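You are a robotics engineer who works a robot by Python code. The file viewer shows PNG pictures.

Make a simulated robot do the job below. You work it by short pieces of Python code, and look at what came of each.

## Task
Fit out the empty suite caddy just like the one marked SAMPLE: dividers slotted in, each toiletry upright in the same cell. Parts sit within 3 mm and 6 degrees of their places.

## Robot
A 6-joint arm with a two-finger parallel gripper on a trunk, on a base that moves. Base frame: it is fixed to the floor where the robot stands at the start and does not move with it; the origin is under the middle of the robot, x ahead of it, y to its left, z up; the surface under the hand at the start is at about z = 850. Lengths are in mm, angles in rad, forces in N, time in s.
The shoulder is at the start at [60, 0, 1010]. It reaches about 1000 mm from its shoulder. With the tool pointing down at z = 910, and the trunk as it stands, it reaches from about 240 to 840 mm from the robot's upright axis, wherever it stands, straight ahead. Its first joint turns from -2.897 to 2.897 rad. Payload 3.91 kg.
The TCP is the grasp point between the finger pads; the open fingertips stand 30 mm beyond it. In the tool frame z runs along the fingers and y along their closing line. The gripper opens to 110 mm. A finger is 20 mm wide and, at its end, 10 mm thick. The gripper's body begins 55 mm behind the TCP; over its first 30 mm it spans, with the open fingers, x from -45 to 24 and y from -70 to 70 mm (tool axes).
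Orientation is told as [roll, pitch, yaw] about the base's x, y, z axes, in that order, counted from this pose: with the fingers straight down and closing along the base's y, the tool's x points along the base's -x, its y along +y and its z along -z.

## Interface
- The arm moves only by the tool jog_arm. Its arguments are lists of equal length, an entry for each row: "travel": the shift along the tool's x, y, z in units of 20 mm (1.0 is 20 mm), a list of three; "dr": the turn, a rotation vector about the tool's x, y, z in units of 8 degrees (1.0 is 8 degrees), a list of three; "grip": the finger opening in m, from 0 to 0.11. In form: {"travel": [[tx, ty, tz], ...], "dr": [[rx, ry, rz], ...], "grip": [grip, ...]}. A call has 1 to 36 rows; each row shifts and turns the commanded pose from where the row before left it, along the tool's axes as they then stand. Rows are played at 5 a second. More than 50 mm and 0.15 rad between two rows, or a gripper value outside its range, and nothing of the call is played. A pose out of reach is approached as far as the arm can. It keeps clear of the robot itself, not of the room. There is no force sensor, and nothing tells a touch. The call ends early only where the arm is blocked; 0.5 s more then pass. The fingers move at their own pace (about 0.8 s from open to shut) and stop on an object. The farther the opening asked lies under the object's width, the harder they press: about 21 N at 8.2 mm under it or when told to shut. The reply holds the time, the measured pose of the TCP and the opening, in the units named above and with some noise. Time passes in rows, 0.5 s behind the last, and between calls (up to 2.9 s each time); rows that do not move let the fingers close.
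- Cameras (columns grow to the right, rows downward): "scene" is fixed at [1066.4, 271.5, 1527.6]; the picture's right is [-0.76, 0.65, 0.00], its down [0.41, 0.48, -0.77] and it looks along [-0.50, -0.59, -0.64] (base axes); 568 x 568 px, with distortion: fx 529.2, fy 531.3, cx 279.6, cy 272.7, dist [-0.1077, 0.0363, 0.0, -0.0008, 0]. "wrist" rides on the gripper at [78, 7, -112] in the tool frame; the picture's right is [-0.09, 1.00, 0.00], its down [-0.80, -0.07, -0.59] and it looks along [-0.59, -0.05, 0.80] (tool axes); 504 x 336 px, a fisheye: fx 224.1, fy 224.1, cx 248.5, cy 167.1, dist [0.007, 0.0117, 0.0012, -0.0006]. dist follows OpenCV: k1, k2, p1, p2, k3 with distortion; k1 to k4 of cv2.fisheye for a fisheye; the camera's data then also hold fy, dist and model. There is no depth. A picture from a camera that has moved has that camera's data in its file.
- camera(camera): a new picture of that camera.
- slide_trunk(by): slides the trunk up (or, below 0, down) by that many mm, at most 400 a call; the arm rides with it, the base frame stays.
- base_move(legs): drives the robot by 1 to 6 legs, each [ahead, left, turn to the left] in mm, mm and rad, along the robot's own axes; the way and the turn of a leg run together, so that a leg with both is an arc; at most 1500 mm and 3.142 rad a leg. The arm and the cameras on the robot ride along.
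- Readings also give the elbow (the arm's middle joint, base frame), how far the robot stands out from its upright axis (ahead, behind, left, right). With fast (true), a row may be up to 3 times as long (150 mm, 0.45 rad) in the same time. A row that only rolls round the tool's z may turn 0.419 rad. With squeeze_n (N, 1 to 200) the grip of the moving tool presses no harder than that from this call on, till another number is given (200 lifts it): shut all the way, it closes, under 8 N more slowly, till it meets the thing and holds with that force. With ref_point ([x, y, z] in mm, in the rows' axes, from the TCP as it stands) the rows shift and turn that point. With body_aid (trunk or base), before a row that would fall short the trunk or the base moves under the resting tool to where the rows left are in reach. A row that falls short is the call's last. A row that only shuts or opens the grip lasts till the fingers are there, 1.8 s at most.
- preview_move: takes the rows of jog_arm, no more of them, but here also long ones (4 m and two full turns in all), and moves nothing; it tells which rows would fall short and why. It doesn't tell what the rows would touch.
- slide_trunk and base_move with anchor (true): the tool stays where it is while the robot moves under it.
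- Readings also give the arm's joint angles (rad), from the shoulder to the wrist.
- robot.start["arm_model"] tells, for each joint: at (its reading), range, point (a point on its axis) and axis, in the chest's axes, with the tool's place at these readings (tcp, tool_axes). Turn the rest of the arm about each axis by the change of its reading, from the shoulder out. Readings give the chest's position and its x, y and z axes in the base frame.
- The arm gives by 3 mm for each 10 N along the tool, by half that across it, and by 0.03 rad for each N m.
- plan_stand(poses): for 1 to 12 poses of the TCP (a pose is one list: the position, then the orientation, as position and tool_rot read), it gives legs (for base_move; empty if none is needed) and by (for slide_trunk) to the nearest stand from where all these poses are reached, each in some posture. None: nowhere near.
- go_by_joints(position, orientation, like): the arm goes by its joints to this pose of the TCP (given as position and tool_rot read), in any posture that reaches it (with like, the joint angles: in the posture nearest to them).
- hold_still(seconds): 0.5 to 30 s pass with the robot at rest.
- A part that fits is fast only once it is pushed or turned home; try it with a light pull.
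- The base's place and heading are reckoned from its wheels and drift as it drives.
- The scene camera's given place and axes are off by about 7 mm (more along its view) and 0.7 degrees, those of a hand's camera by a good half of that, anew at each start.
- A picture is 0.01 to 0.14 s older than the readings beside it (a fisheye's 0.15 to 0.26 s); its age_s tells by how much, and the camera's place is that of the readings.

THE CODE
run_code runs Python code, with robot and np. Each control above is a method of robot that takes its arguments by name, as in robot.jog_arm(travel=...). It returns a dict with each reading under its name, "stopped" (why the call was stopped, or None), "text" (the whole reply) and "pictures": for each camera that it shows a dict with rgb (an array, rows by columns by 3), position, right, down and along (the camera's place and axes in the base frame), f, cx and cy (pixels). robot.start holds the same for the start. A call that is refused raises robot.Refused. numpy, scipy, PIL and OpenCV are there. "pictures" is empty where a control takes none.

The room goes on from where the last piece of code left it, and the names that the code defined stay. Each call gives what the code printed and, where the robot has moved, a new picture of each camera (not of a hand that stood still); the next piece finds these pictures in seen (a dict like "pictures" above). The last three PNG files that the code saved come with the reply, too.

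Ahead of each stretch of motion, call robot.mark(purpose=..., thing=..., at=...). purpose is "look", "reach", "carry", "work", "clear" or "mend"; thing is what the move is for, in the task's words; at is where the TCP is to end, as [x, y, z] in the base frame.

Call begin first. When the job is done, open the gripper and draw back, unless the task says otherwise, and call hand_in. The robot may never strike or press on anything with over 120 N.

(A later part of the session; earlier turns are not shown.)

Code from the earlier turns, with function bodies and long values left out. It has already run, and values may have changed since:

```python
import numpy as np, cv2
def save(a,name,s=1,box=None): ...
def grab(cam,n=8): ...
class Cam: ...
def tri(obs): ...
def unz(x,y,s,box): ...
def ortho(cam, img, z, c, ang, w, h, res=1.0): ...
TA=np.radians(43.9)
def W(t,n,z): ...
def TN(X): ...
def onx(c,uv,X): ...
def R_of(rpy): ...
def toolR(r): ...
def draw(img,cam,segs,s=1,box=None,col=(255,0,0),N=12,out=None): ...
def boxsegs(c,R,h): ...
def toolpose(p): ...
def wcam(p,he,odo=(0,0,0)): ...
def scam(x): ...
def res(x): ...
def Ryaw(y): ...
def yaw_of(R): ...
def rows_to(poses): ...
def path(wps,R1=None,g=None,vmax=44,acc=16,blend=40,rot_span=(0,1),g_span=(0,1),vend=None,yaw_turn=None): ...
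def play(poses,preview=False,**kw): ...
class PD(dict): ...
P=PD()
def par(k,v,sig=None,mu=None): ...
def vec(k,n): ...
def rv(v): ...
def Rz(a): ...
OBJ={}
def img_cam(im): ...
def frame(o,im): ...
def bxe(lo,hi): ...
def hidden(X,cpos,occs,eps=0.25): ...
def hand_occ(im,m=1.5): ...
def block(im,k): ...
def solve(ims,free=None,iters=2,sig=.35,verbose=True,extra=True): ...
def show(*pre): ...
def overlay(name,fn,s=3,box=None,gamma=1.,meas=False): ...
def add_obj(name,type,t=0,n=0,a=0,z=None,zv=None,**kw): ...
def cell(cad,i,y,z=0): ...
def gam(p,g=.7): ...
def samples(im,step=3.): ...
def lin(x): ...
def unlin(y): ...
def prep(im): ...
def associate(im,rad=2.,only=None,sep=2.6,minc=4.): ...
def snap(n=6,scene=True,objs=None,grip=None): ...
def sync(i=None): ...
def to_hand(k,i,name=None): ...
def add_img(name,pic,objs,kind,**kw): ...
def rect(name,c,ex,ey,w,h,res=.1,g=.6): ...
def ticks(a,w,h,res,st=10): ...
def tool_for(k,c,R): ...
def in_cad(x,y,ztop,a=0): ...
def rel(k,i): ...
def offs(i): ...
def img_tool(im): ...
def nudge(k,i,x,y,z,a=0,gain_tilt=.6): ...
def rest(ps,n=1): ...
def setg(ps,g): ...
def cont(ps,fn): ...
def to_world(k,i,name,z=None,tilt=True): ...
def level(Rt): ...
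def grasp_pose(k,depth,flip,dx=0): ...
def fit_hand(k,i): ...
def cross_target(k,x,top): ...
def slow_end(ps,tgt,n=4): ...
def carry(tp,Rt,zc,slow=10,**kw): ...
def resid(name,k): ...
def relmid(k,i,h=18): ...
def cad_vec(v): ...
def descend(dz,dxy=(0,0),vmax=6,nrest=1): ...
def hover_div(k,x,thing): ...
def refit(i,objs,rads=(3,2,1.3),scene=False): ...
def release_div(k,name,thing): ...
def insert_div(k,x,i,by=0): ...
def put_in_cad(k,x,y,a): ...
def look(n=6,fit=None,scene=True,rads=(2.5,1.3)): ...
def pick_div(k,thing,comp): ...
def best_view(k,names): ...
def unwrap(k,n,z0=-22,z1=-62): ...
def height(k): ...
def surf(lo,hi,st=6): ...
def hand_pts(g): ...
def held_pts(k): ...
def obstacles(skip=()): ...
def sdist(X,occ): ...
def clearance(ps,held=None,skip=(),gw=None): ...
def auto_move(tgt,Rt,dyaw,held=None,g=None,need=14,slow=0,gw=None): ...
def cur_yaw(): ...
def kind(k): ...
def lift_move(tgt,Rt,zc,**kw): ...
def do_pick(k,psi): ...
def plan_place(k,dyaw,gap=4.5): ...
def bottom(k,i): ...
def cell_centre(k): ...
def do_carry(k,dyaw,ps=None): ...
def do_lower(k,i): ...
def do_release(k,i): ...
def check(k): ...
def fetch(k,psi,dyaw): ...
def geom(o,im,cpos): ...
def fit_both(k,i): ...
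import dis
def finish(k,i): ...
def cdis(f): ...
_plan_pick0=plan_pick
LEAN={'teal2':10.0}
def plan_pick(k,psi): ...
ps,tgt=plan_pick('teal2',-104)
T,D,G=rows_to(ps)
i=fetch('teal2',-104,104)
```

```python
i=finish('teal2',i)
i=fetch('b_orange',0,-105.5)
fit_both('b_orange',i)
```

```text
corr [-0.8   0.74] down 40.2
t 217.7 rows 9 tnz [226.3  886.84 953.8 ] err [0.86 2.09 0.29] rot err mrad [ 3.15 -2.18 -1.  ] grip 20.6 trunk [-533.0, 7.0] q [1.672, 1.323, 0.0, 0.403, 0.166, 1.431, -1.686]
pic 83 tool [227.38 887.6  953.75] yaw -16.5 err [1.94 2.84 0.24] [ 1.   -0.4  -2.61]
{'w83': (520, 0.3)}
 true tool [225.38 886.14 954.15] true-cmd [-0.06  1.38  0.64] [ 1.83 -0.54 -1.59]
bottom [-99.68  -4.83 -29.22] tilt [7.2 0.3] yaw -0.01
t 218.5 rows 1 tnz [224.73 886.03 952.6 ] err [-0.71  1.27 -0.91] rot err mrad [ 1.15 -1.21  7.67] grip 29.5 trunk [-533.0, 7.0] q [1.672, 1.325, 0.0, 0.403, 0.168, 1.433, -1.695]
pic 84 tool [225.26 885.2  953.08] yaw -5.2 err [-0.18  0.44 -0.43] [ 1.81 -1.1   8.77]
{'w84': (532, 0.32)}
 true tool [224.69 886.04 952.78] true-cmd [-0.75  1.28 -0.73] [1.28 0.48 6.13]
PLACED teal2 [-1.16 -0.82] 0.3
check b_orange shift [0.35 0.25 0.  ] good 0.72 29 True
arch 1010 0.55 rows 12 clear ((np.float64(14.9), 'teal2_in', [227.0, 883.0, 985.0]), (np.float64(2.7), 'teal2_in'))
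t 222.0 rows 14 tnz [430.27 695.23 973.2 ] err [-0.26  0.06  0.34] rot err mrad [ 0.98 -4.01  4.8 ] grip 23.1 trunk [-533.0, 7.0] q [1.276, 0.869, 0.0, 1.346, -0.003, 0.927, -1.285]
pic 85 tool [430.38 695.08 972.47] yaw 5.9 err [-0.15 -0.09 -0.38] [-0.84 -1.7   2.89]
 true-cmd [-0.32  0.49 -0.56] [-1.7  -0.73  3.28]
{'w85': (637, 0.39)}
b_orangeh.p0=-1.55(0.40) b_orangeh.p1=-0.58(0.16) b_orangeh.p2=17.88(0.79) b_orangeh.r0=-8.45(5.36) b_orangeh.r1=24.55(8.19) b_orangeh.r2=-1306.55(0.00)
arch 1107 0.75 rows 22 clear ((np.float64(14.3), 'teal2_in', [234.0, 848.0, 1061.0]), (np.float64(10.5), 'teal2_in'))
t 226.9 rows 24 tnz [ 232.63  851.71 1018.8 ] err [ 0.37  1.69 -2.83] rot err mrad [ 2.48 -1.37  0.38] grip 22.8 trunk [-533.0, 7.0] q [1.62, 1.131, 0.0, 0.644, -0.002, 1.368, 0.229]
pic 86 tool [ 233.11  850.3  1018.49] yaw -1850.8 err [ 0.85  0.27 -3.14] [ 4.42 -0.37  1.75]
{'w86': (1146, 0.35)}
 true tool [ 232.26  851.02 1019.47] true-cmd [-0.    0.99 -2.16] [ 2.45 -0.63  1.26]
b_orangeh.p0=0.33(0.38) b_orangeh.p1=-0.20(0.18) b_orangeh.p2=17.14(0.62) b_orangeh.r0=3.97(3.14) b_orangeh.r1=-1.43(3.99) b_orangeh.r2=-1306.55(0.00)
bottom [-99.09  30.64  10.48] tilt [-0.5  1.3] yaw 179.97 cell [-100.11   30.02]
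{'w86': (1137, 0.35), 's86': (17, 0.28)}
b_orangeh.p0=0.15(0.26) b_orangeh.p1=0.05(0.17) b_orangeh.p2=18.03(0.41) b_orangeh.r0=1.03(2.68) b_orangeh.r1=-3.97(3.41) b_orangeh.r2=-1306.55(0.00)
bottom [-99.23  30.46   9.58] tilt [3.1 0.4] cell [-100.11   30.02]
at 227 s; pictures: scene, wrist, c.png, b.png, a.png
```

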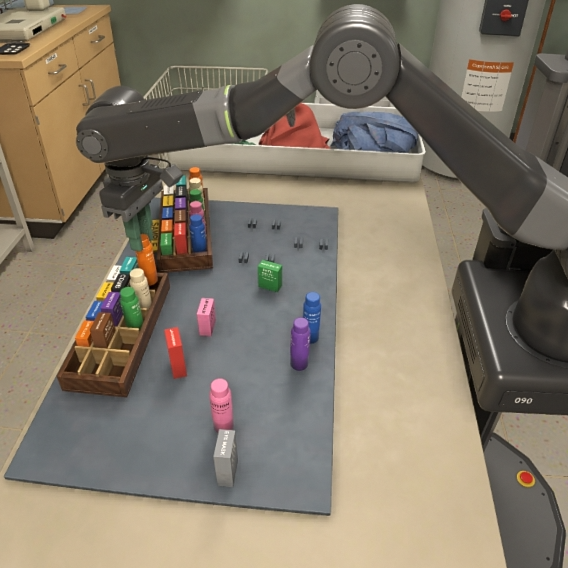

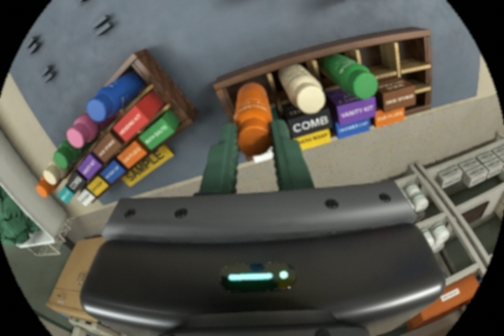

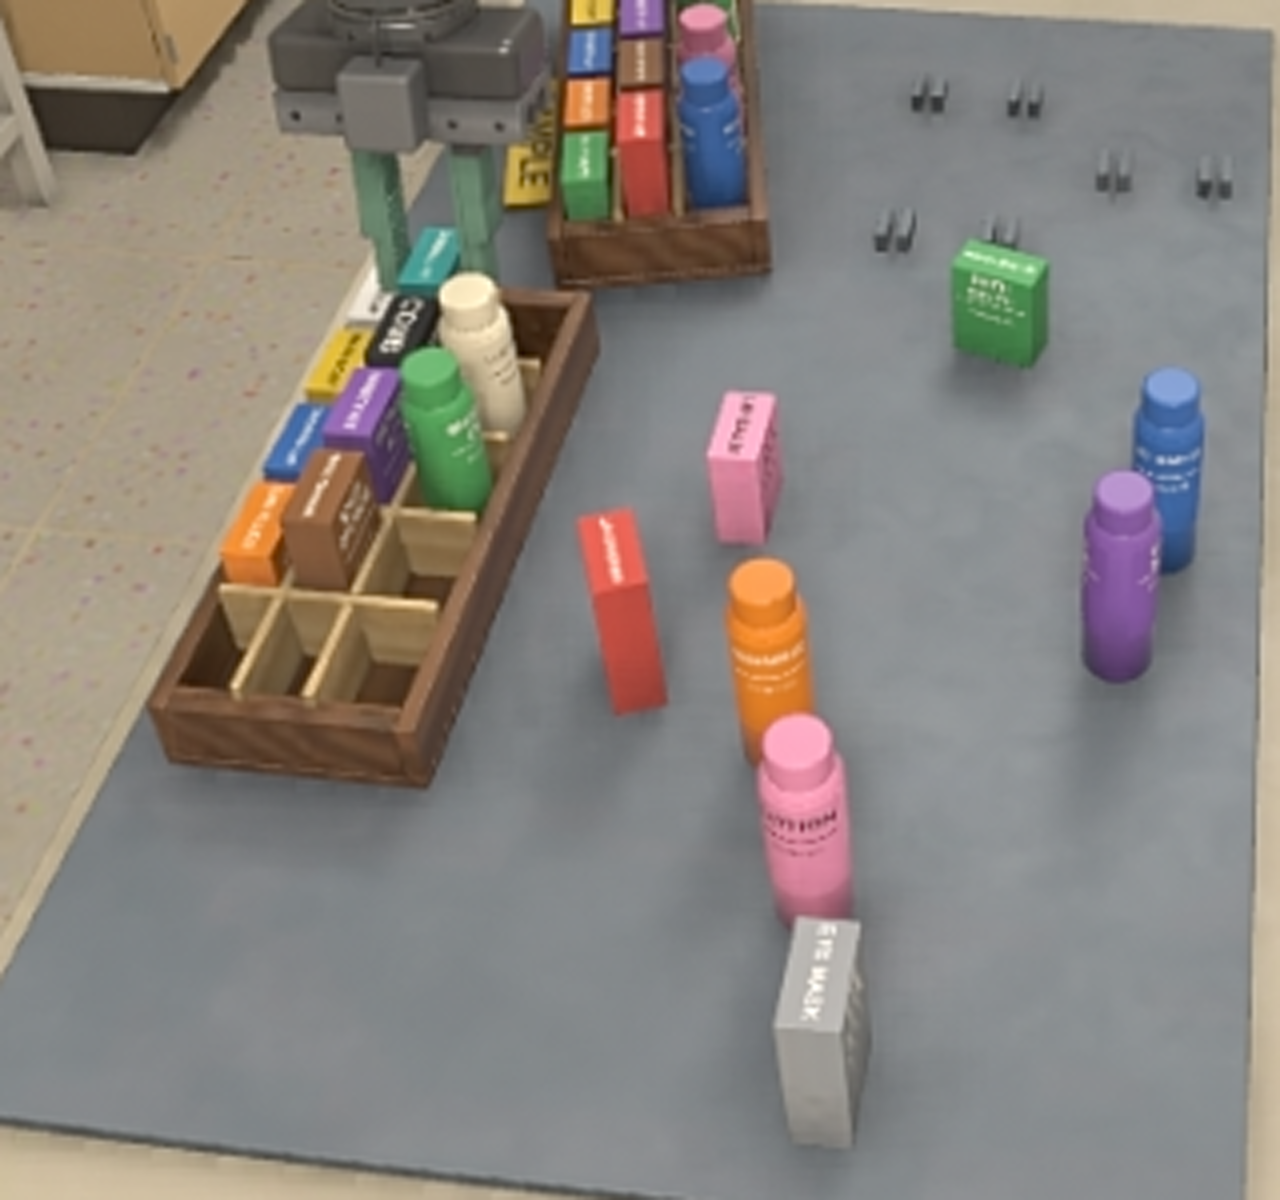

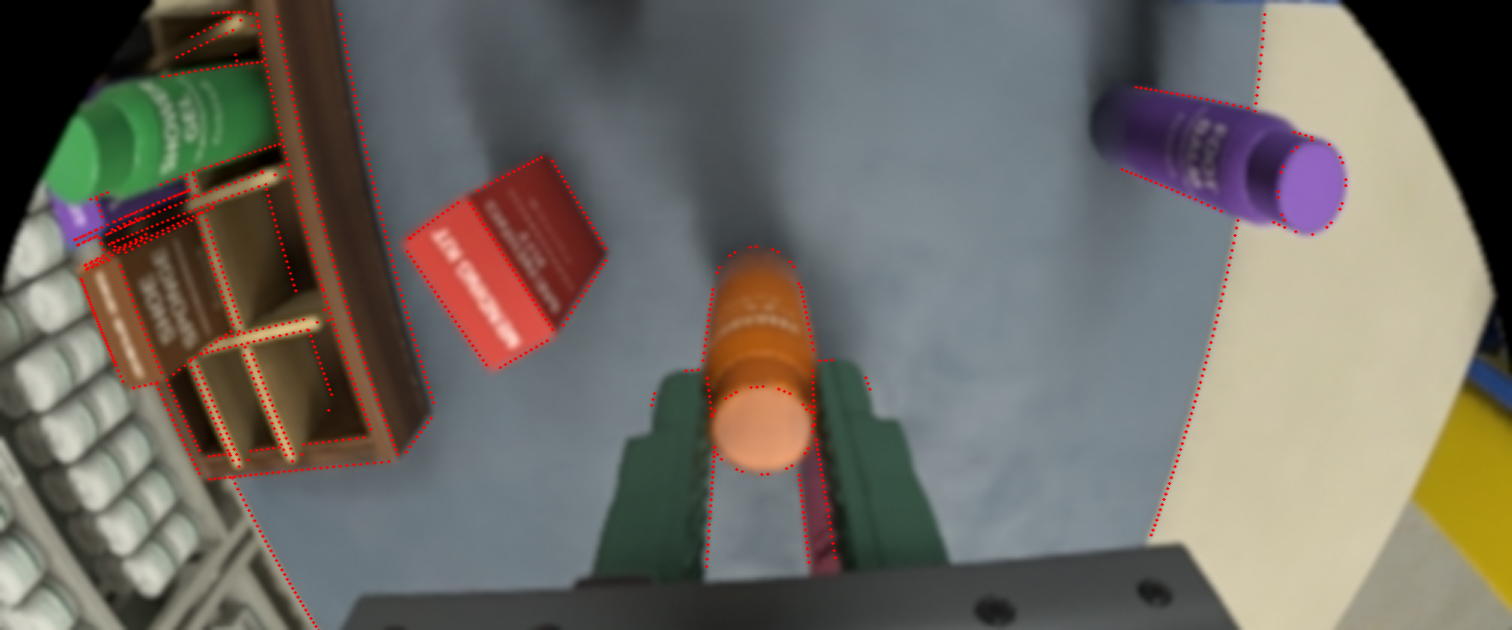

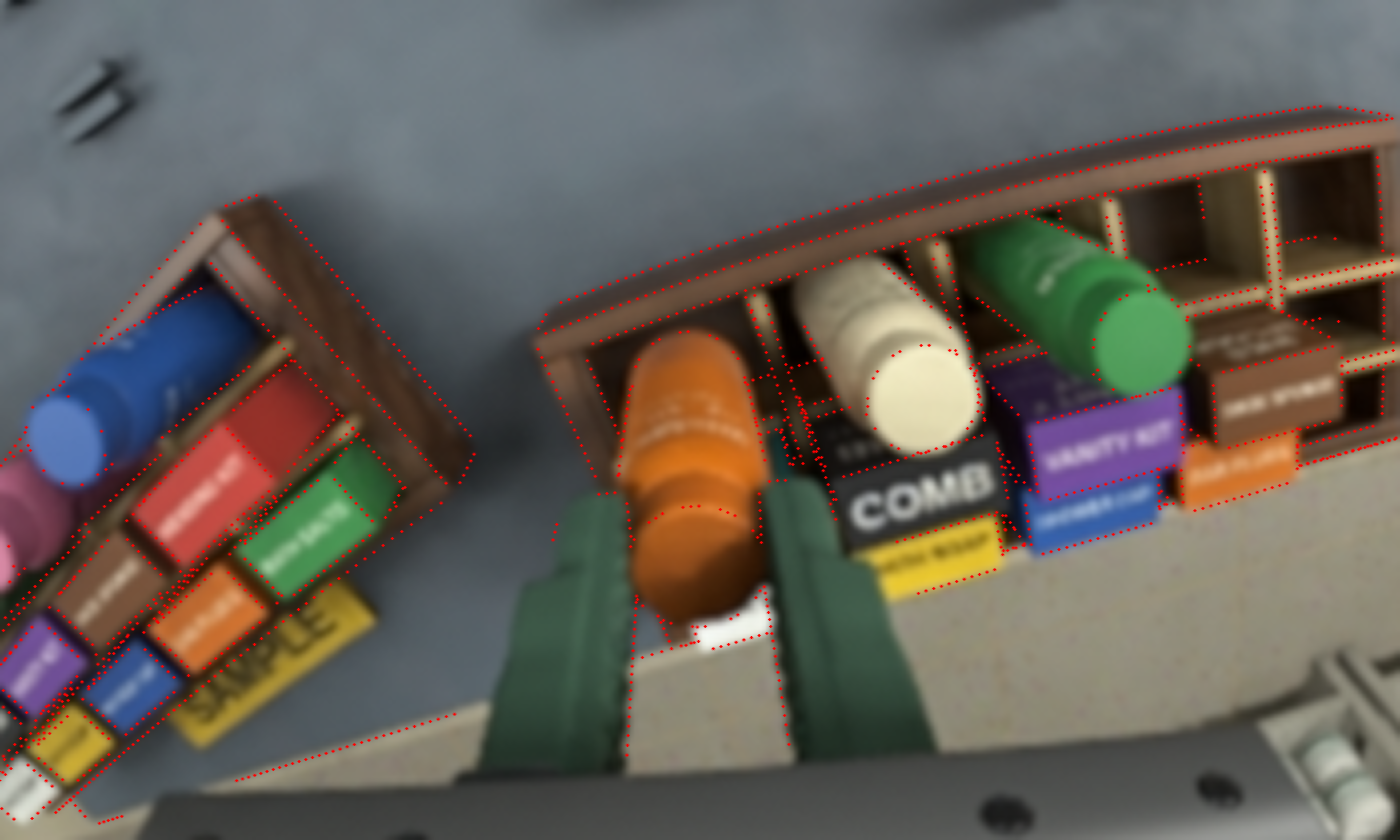

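```python
i=finish('b_orange',i)
i=fetch('green',-108,-72)
```

```text
corr [-0.81 -0.8 ] down 40.2
t 228.8 rows 9 tnz [231.79 852.3  981.  ] err [ 0.35  1.48 -0.46] rot err mrad [ 3.44 -1.09  2.38] grip 22.8 trunk [-533.0, 7.0] q [1.62, 1.173, 0.0, 0.668, 0.0, 1.302, 0.227]
pic 87 tool [231.93 851.43 981.27] yaw -1851.5 err [ 0.5   0.61 -0.19] [ 0.03 -2.37  1.1 ]
{'w87': (1215, 0.38)}
 true tool [232.26 851.11 981.13] true-cmd [ 0.83  0.3  -0.33] [ 0.91 -1.11  1.73]
bottom [-99.3   30.31 -27.96] tilt [5.5 5.6] yaw 179.99
t 229.6 rows 1 tnz [231.37 852.3  980.6 ] err [-0.07  1.49 -0.86] rot err mrad [ 1.52 -1.64 -2.62] grip 31.7 trunk [-533.0, 7.0] q [1.621, 1.175, 0.0, 0.667, 0.0, 1.302, 0.23]
pic 88 tool [231.57 852.65 981.38] yaw -1855.0 err [ 0.13  1.83 -0.08] [ 2.11 -1.05 -2.44]
{'w88': (1224, 0.37)}
 true tool [231.8  851.16 980.26] true-cmd [ 0.36  0.34 -1.2 ] [ 2.24  0.56 -1.4 ]
PLACED b_orange [0.75 0.6 ] 180.0
check green shift [-0.49 -0.   17.01] good 0.91 33 True
arch 1018 0.55 rows 12 clear ((np.float64(14.8), 'b_orange_in', [230.0, 845.0, 1007.0]), (np.float64(3.5), 'b_orange_in'))
t 233.1 rows 14 tnz [172.28 633.63 926.2 ] err [-1.87  2.78 -1.42] rot err mrad [0.03 3.16 4.86] grip 21.2 trunk [-533.0, 7.0] q [1.761, 0.885, 0.0, 1.506, 0.003, 0.749, 0.117]
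pic 89 tool [173.23 633.48 926.69] yaw -1882.6 err [-0.92  2.63 -0.94] [-1.23  3.27  4.44]
 true-cmd [-0.75  2.18 -1.03] [1.77 2.7  4.42]
{'w89': (329, 0.32)}
greenh.p0=2.05(0.19) greenh.p1=0.23(0.15) greenh.p2=16.88(0.34) greenh.r0=-1.87(4.03) greenh.r1=1.91(5.76) greenh.r2=3145.01(7.52)
arch 1048 0.55 rows 20 clear ((np.float64(16.0), 'brown_in', [426.0, 916.0, 1021.0]), (np.float64(8.3), 'orange_in'))
t 237.6 rows 22 tnz [427.06 918.49 972.6 ] err [-1.14  0.28 -2.29] rot err mrad [ 0.07 -4.    8.5 ] grip 21.2 trunk [-533.0, 7.0] q [1.361, 1.41, 0.0, 0.182, -0.005, 1.55, 1.791]
pic 90 tool [428.26 918.03 972.85] yaw -3154.6 err [ 0.06 -0.18 -2.04] [ 0.4  -3.09  8.12]
{'w90': (557, 0.36)}
 true tool [429.78 918.75 974.04] true-cmd [ 1.59  0.54 -0.84] [-0.43 -4.75  9.44]
greenh.p0=1.77(0.24) greenh.p1=-0.06(0.16) greenh.p2=17.48(0.45) greenh.r0=-2.53(4.64) greenh.r1=0.72(5.53) greenh.r2=3145.16(8.14)
bottom [100.9  -34.22  10.45] tilt [6.4 0.1] yaw 0.43 cell [ 99.93 -34.01]
at 238 s; pictures: scene, wrist, c.png, b.png, a.png
```

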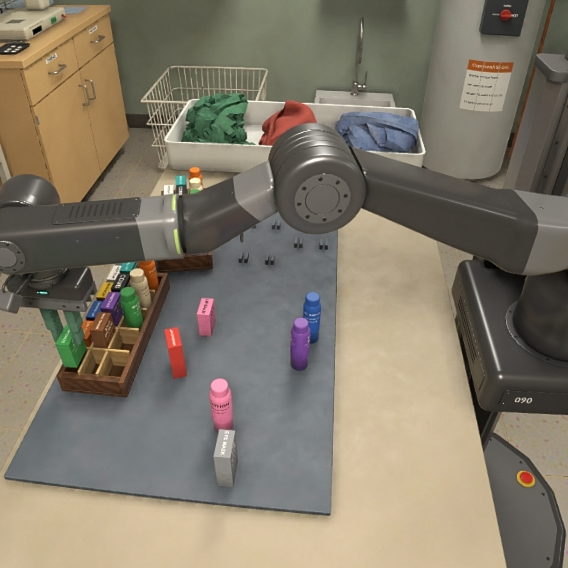

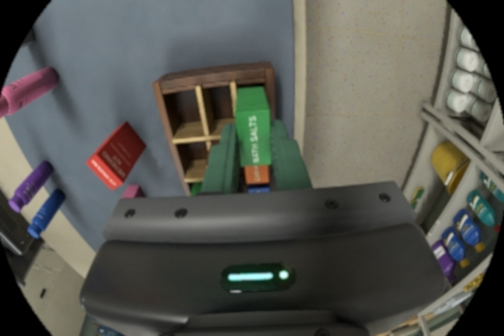

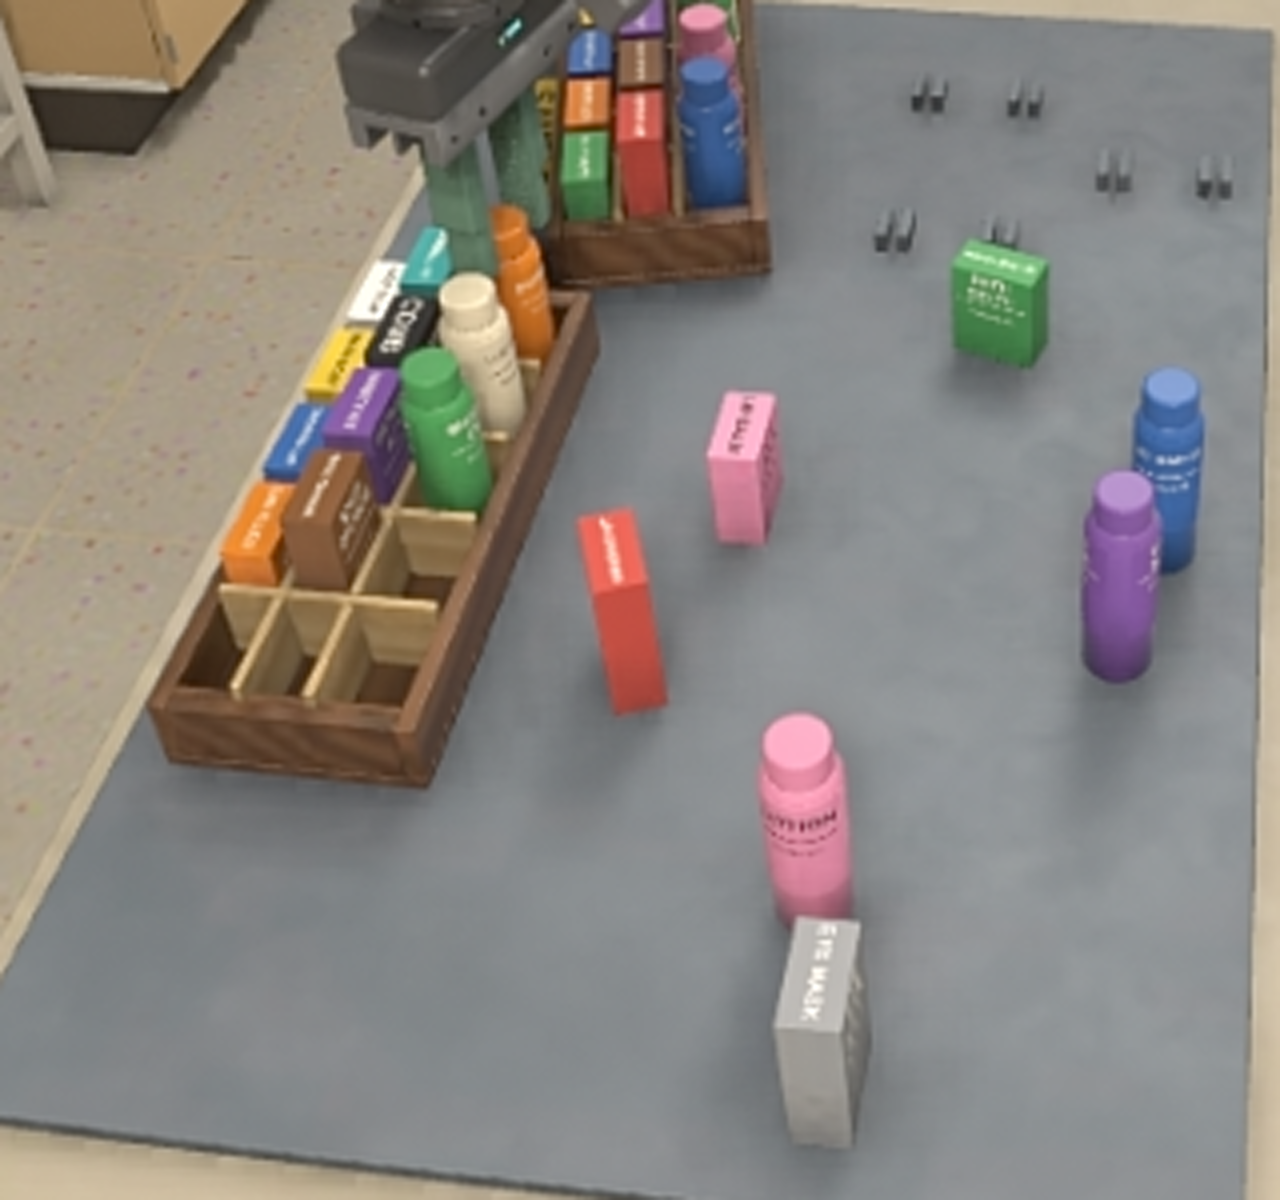

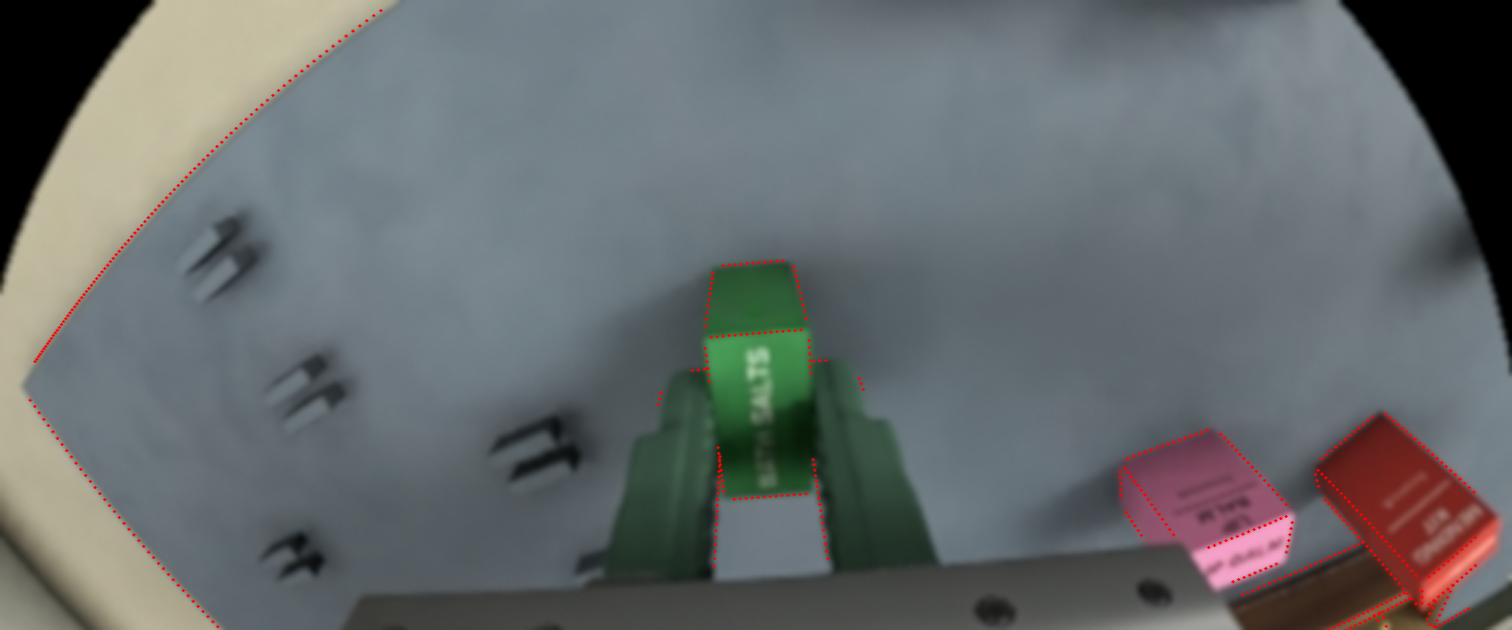

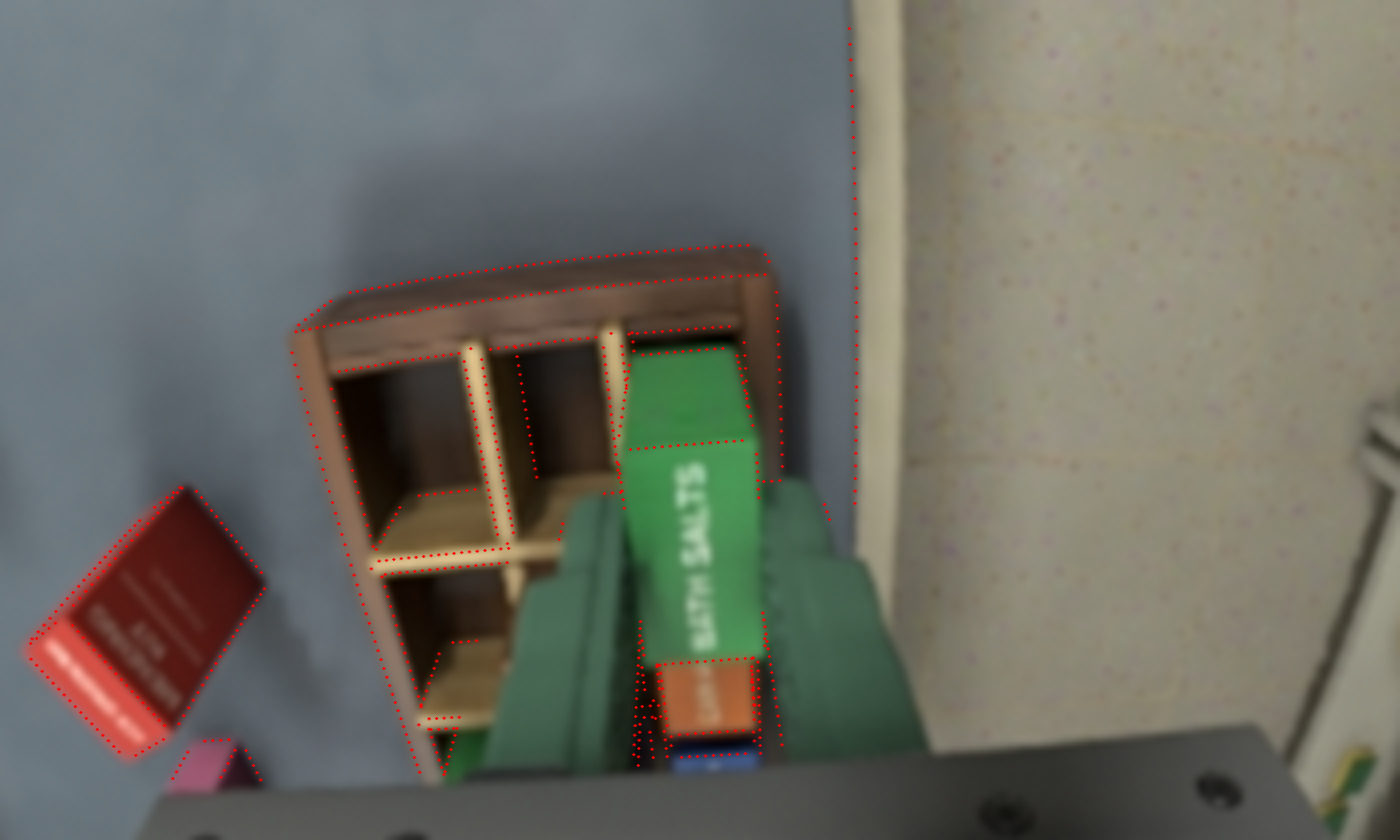

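```python
i=finish('green',i)
i=fetch('red',-158,158)
```

```text
corr [-0.38  0.03] down 40.4
t 239.4 rows 8 tnz [427.69 918.13 934.3 ] err [-0.14 -0.04 -0.22] rot err mrad [ 0.07 -4.    8.5 ] grip 21.2 trunk [-533.0, 7.0] q [1.361, 1.452, 0.0, 0.202, -0.003, 1.489, 1.789]
pic 91 tool [429.13 918.71 934.47] yaw -3153.4 err [ 1.31  0.54 -0.05] [-0.58 -3.53  9.32]
{'w91': (490, 0.36)}
 true tool [429.94 918.59 934.79] true-cmd [2.12 0.42 0.28] [-2.31 -4.51 10.36]
bottom [101.24 -34.16 -28.66] tilt [5.4 2.4] yaw 0.42
t 240.2 rows 1 tnz [427.85 919.4  932.  ] err [ 0.03  1.23 -2.52] rot err mrad [ 0.07 -4.    8.5 ] grip 30.0 trunk [-533.0, 7.0] q [1.361, 1.454, 0.0, 0.199, -0.003, 1.489, 1.789]
pic 92 tool [428.88 918.16 933.2 ] yaw -3154.2 err [ 1.06 -0.01 -1.32] [ 0.66 -3.79  8.47]
{'w92': (506, 0.41)}
 true tool [430.32 918.84 933.35] true-cmd [ 2.5   0.67 -1.16] [-0.94 -4.19 10.45]
PLACED green [ 1.34 -0.09] 0.6
check red shift [ 0.04 -0.06 -0.58] good 0.9 51 True
arch 995 0.55 rows 10 clear ((np.float64(14.2), 'red', [398.0, 766.0, 974.0]), (np.float64(3.7), 'green_in'))
t 243.2 rows 12 tnz [396.01 764.13 945.1 ] err [-1.54  0.78 -0.98] rot err mrad [3.35 2.96 3.5 ] grip 20.8 trunk [-533.0, 7.0] q [1.361, 1.021, 0.0, 1.115, 0.002, 1.005, 1.389]
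pic 93 tool [396.83 762.4  944.98] yaw -2757.5 err [-0.73 -0.96 -1.1 ] [3.12 1.94 2.25]
 true-cmd [ 0.39 -0.15 -1.24] [0.77 1.95 3.37]
{'w93': (573, 0.32)}
redh.p0=-1.25(0.44) redh.p1=0.06(0.22) redh.p2=14.20(0.57) redh.r0=-4.24(4.11) redh.r1=0.07(4.91) redh.r2=-0.16(9.11)
arch 1055 0.35 rows 30 clear ((np.float64(17.1), 'brown_in', [429.0, 888.0, 1042.0]), (np.float64(7.8), 'green_in'))
t 249.7 rows 32 tnz [428.62 889.32 991.8 ] err [-0.85  0.8  -2.37] rot err mrad [-0.95 -4.01  3.33] grip 20.8 trunk [-533.0, 7.0] q [1.353, 1.271, 0.0, 0.431, -0.003, 1.442, -1.344]
pic 94 tool [428.69 888.8  992.09] yaw -9.0 err [-0.78  0.27 -2.08] [-0.38 -2.78  4.57]
{'w94': (570, 0.42)}
 true tool [428.62 889.49 992.45] true-cmd [-0.85  0.96 -1.72] [-0.15 -1.82  2.27]
redh.p0=-1.59(0.37) redh.p1=0.28(0.21) redh.p2=14.55(0.64) redh.r0=-1.57(5.58) redh.r1=-2.55(5.53) redh.r2=-0.46(9.01)
bottom [99.53 -4.88  9.83] tilt [-0.7  1.7] yaw 0.23 cell [99.93 -3.99]
at 250 s; pictures: scene, wrist, c.png, b.png, a.png
```

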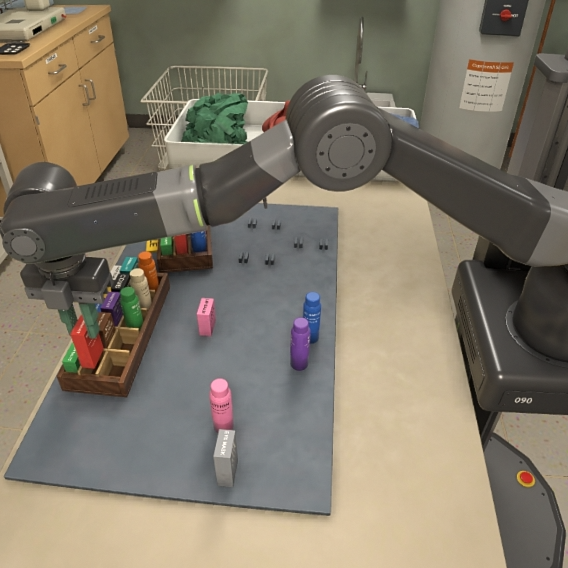

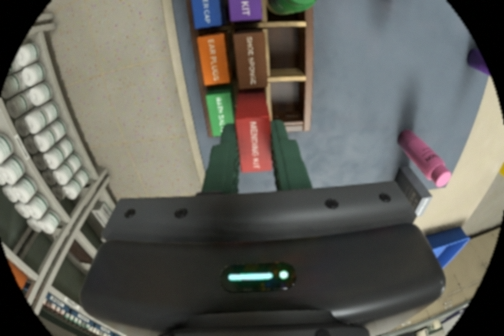

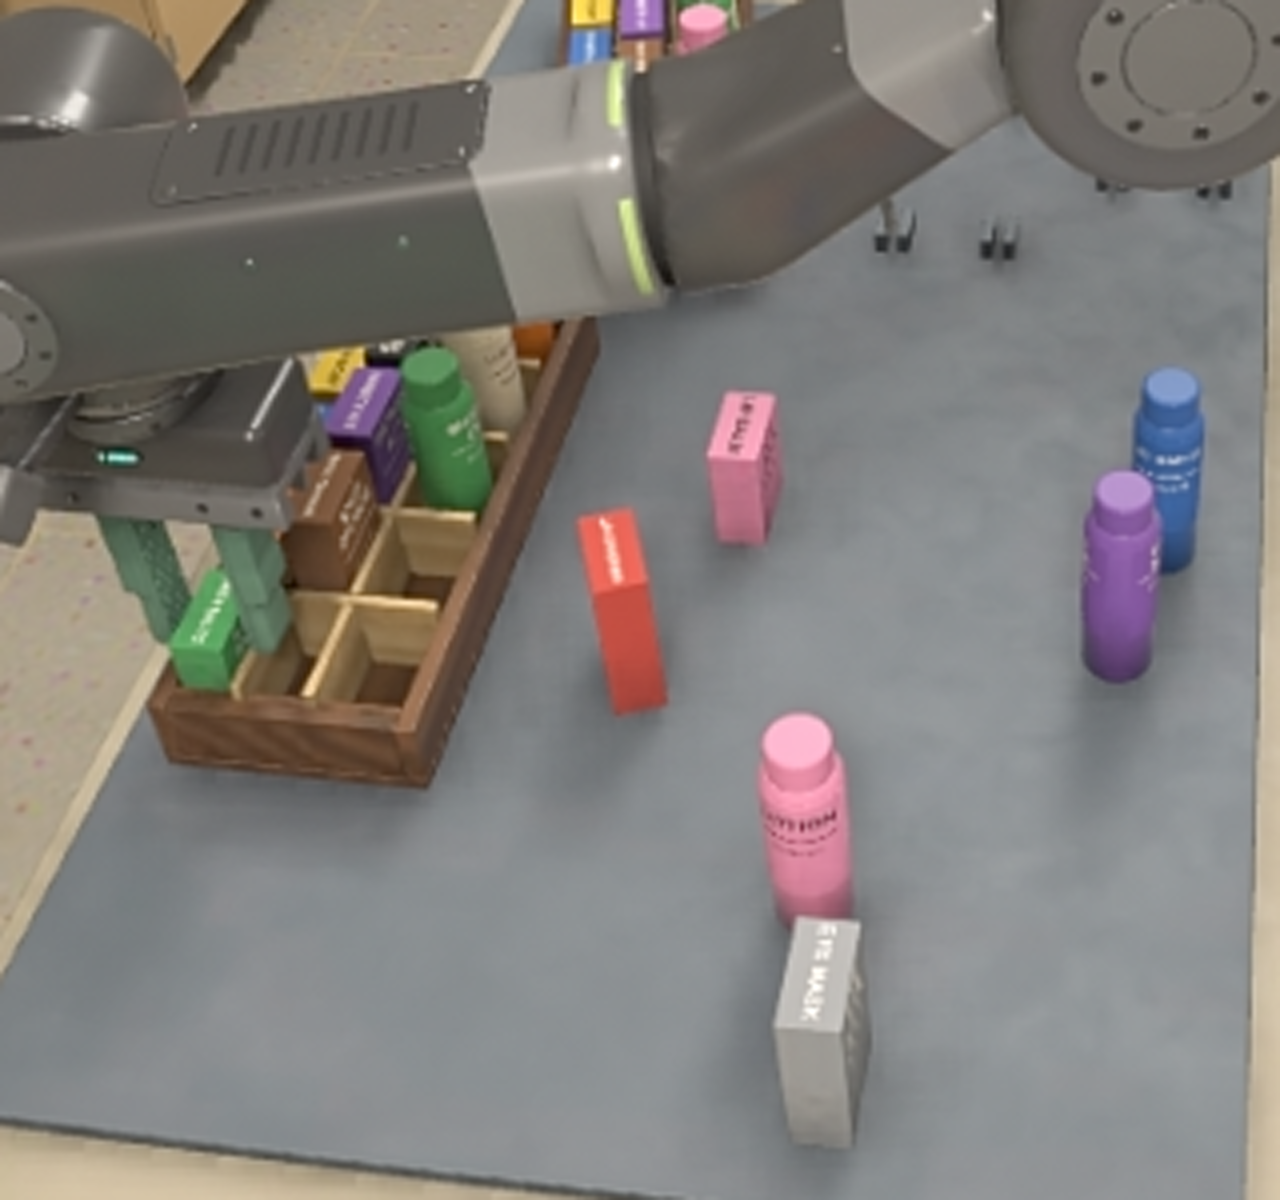

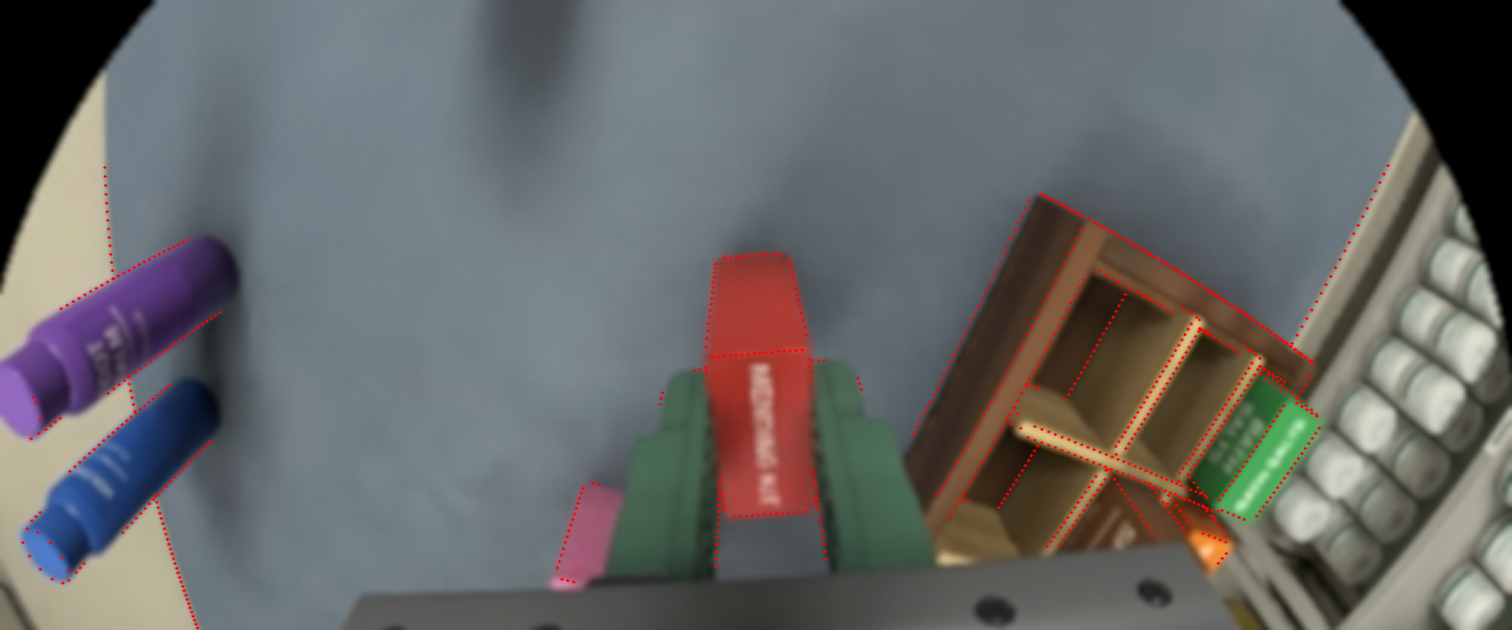

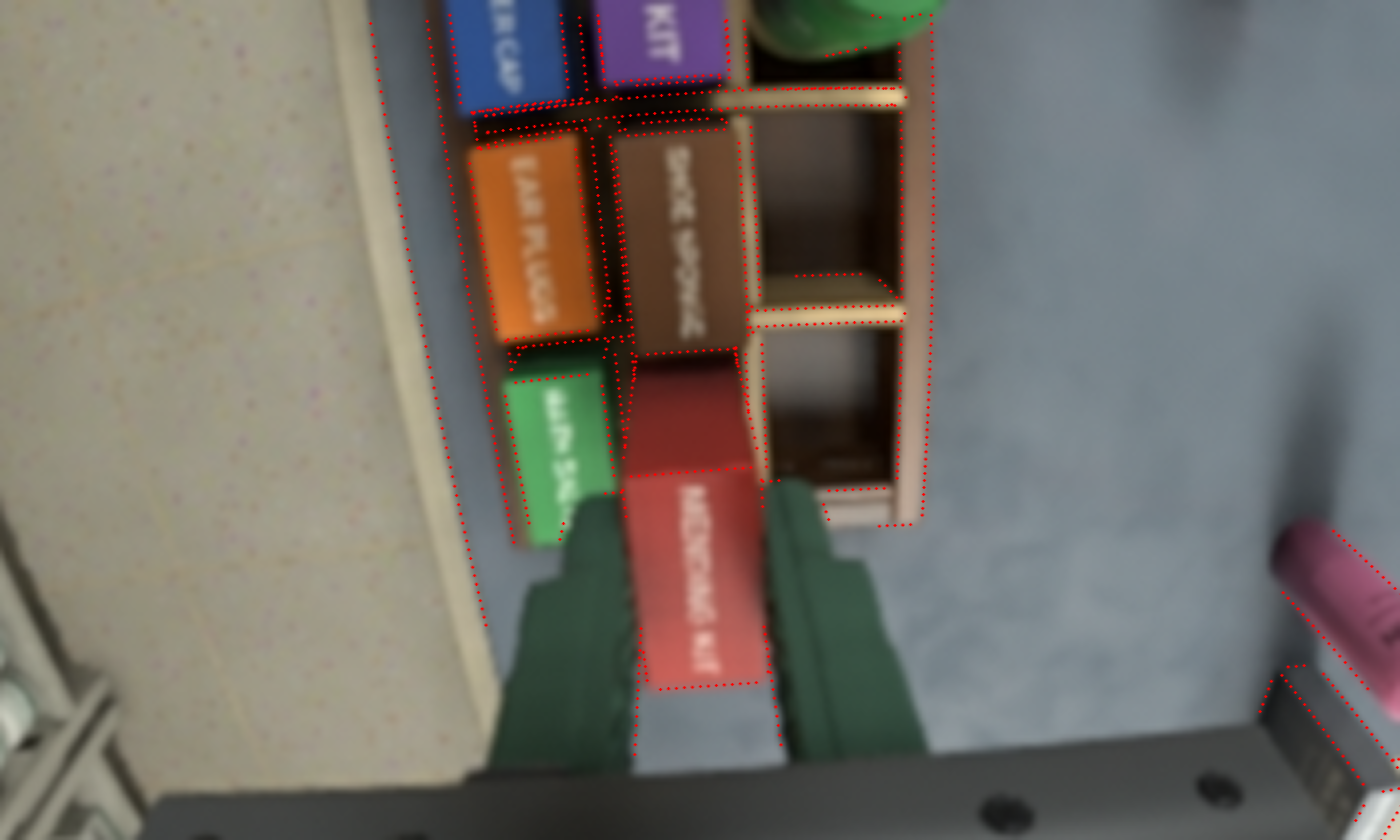

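```python
i=finish('red',i)
i=fetch('b_pink',0,-91)
fit_both('b_pink',i)
```

```text
corr [0.14 0.54] down 40.2
t 251.4 rows 8 tnz [430.02 888.73 952.8 ] err [ 0.4   0.74 -1.18] rot err mrad [-0.95 -4.01  3.33] grip 20.8 trunk [-533.0, 7.0] q [1.351, 1.309, 0.0, 0.459, -0.003, 1.374, -1.344]
pic 95 tool [428.88 888.18 953.29] yaw -12.2 err [-0.74  0.2  -0.69] [ 0.43 -1.33  1.29]
{'w95': (670, 0.42)}
 true tool [428.95 889.12 954.77] true-cmd [-0.66  1.13  0.79] [ 0.08 -1.85  1.78]
bottom [ 99.5   -4.15 -27.48] tilt [-0.   0.9] yaw 0.44
t 252.2 rows 1 tnz [429.79 887.96 953.5 ] err [ 0.18 -0.03 -0.48] rot err mrad [-0.95 -4.01  1.33] grip 29.8 trunk [-533.0, 7.0] q [1.351, 1.311, 0.0, 0.456, -0.003, 1.377, -1.344]
pic 96 tool [429.85 889.94 952.86] yaw -10.9 err [ 0.23  1.95 -1.12] [-1.17 -1.88  2.6 ]
{'w96': (691, 0.42)}
 true tool [429.11 889.3  953.2 ] true-cmd [-0.51  1.31 -0.78] [-0.43 -1.08  1.24]
PLACED red [-0.81 -0.09] 0.8
check b_pink shift [-0.08  0.15  0.  ] good 0.73 30 True
arch 1010 0.55 rows 11 clear ((np.float64(15.4), 'b_pink', [502.0, 676.0, 1000.0]), (np.float64(3.4), 'red_in'))
t 255.5 rows 13 tnz [502.55 669.86 972.4 ] err [-1.63  0.46 -0.46] rot err mrad [-2.01 -1.99  3.8 ] grip 23.0 trunk [-533.0, 7.0] q [1.136, 0.855, 0.0, 1.375, -0.005, 0.909, -1.143]
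pic 97 tool [503.88 671.64 972.37] yaw 5.2 err [-0.3   2.24 -0.49] [-1.95 -3.13  2.17]
 true-cmd [-1.45 -0.32  0.3 ] [-3.46 -3.63  3.41]
{'w97': (377, 0.35)}
b_pinkh.p0=-1.77(0.43) b_pinkh.p1=0.11(0.16) b_pinkh.p2=19.08(0.69) b_pinkh.r0=-9.14(5.02) b_pinkh.r1=-5.86(6.05) b_pinkh.r2=-1559.75(0.00)
arch 1060 0.35 rows 20 clear ((np.float64(15.4), 'brown_in', [386.0, 844.0, 1055.0]), (np.float64(7.7), 'brown_in'))
t 260.0 rows 22 tnz [ 381.11  853.6  1020.  ] err [-0.08  1.67 -2.82] rot err mrad [-3.97 -1.11  0.32] grip 22.9 trunk [-533.0, 7.0] q [1.408, 1.115, 0.0, 0.672, -0.002, 1.351, 0.185]
pic 98 tool [ 382.47  853.28 1020.29] yaw -1597.5 err [ 1.28  1.34 -2.53] [-2.39 -0.02  1.98]
{'w98': (974, 0.33)}
 true tool [ 381.83  852.73 1020.82] true-cmd [ 0.64  0.8  -2.  ] [-4.61  0.94  2.81]
b_pinkh.p0=-0.14(0.34) b_pinkh.p1=-0.02(0.15) b_pinkh.p2=17.14(0.60) b_pinkh.r0=5.03(2.78) b_pinkh.r1=-7.21(3.17) b_pinkh.r2=-1559.75(0.00)
bottom [50.52 29.56 11.85] tilt [ 0.4 12.4] yaw -179.95 cell [49.57 30.02]
{'w98': (968, 0.34), 's98': (29, 0.22)}
b_pinkh.p0=-0.93(0.19) b_pinkh.p1=-0.03(0.17) b_pinkh.p2=18.63(0.32) b_pinkh.r0=3.88(2.40) b_pinkh.r1=-5.70(2.93) b_pinkh.r2=-1559.75(0.00)
bottom [50.53 28.89 10.3 ] tilt [ 0.5 10.6] cell [49.57 30.02]
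at 260 s; pictures: scene, wrist, c.png, b.png, a.png
```

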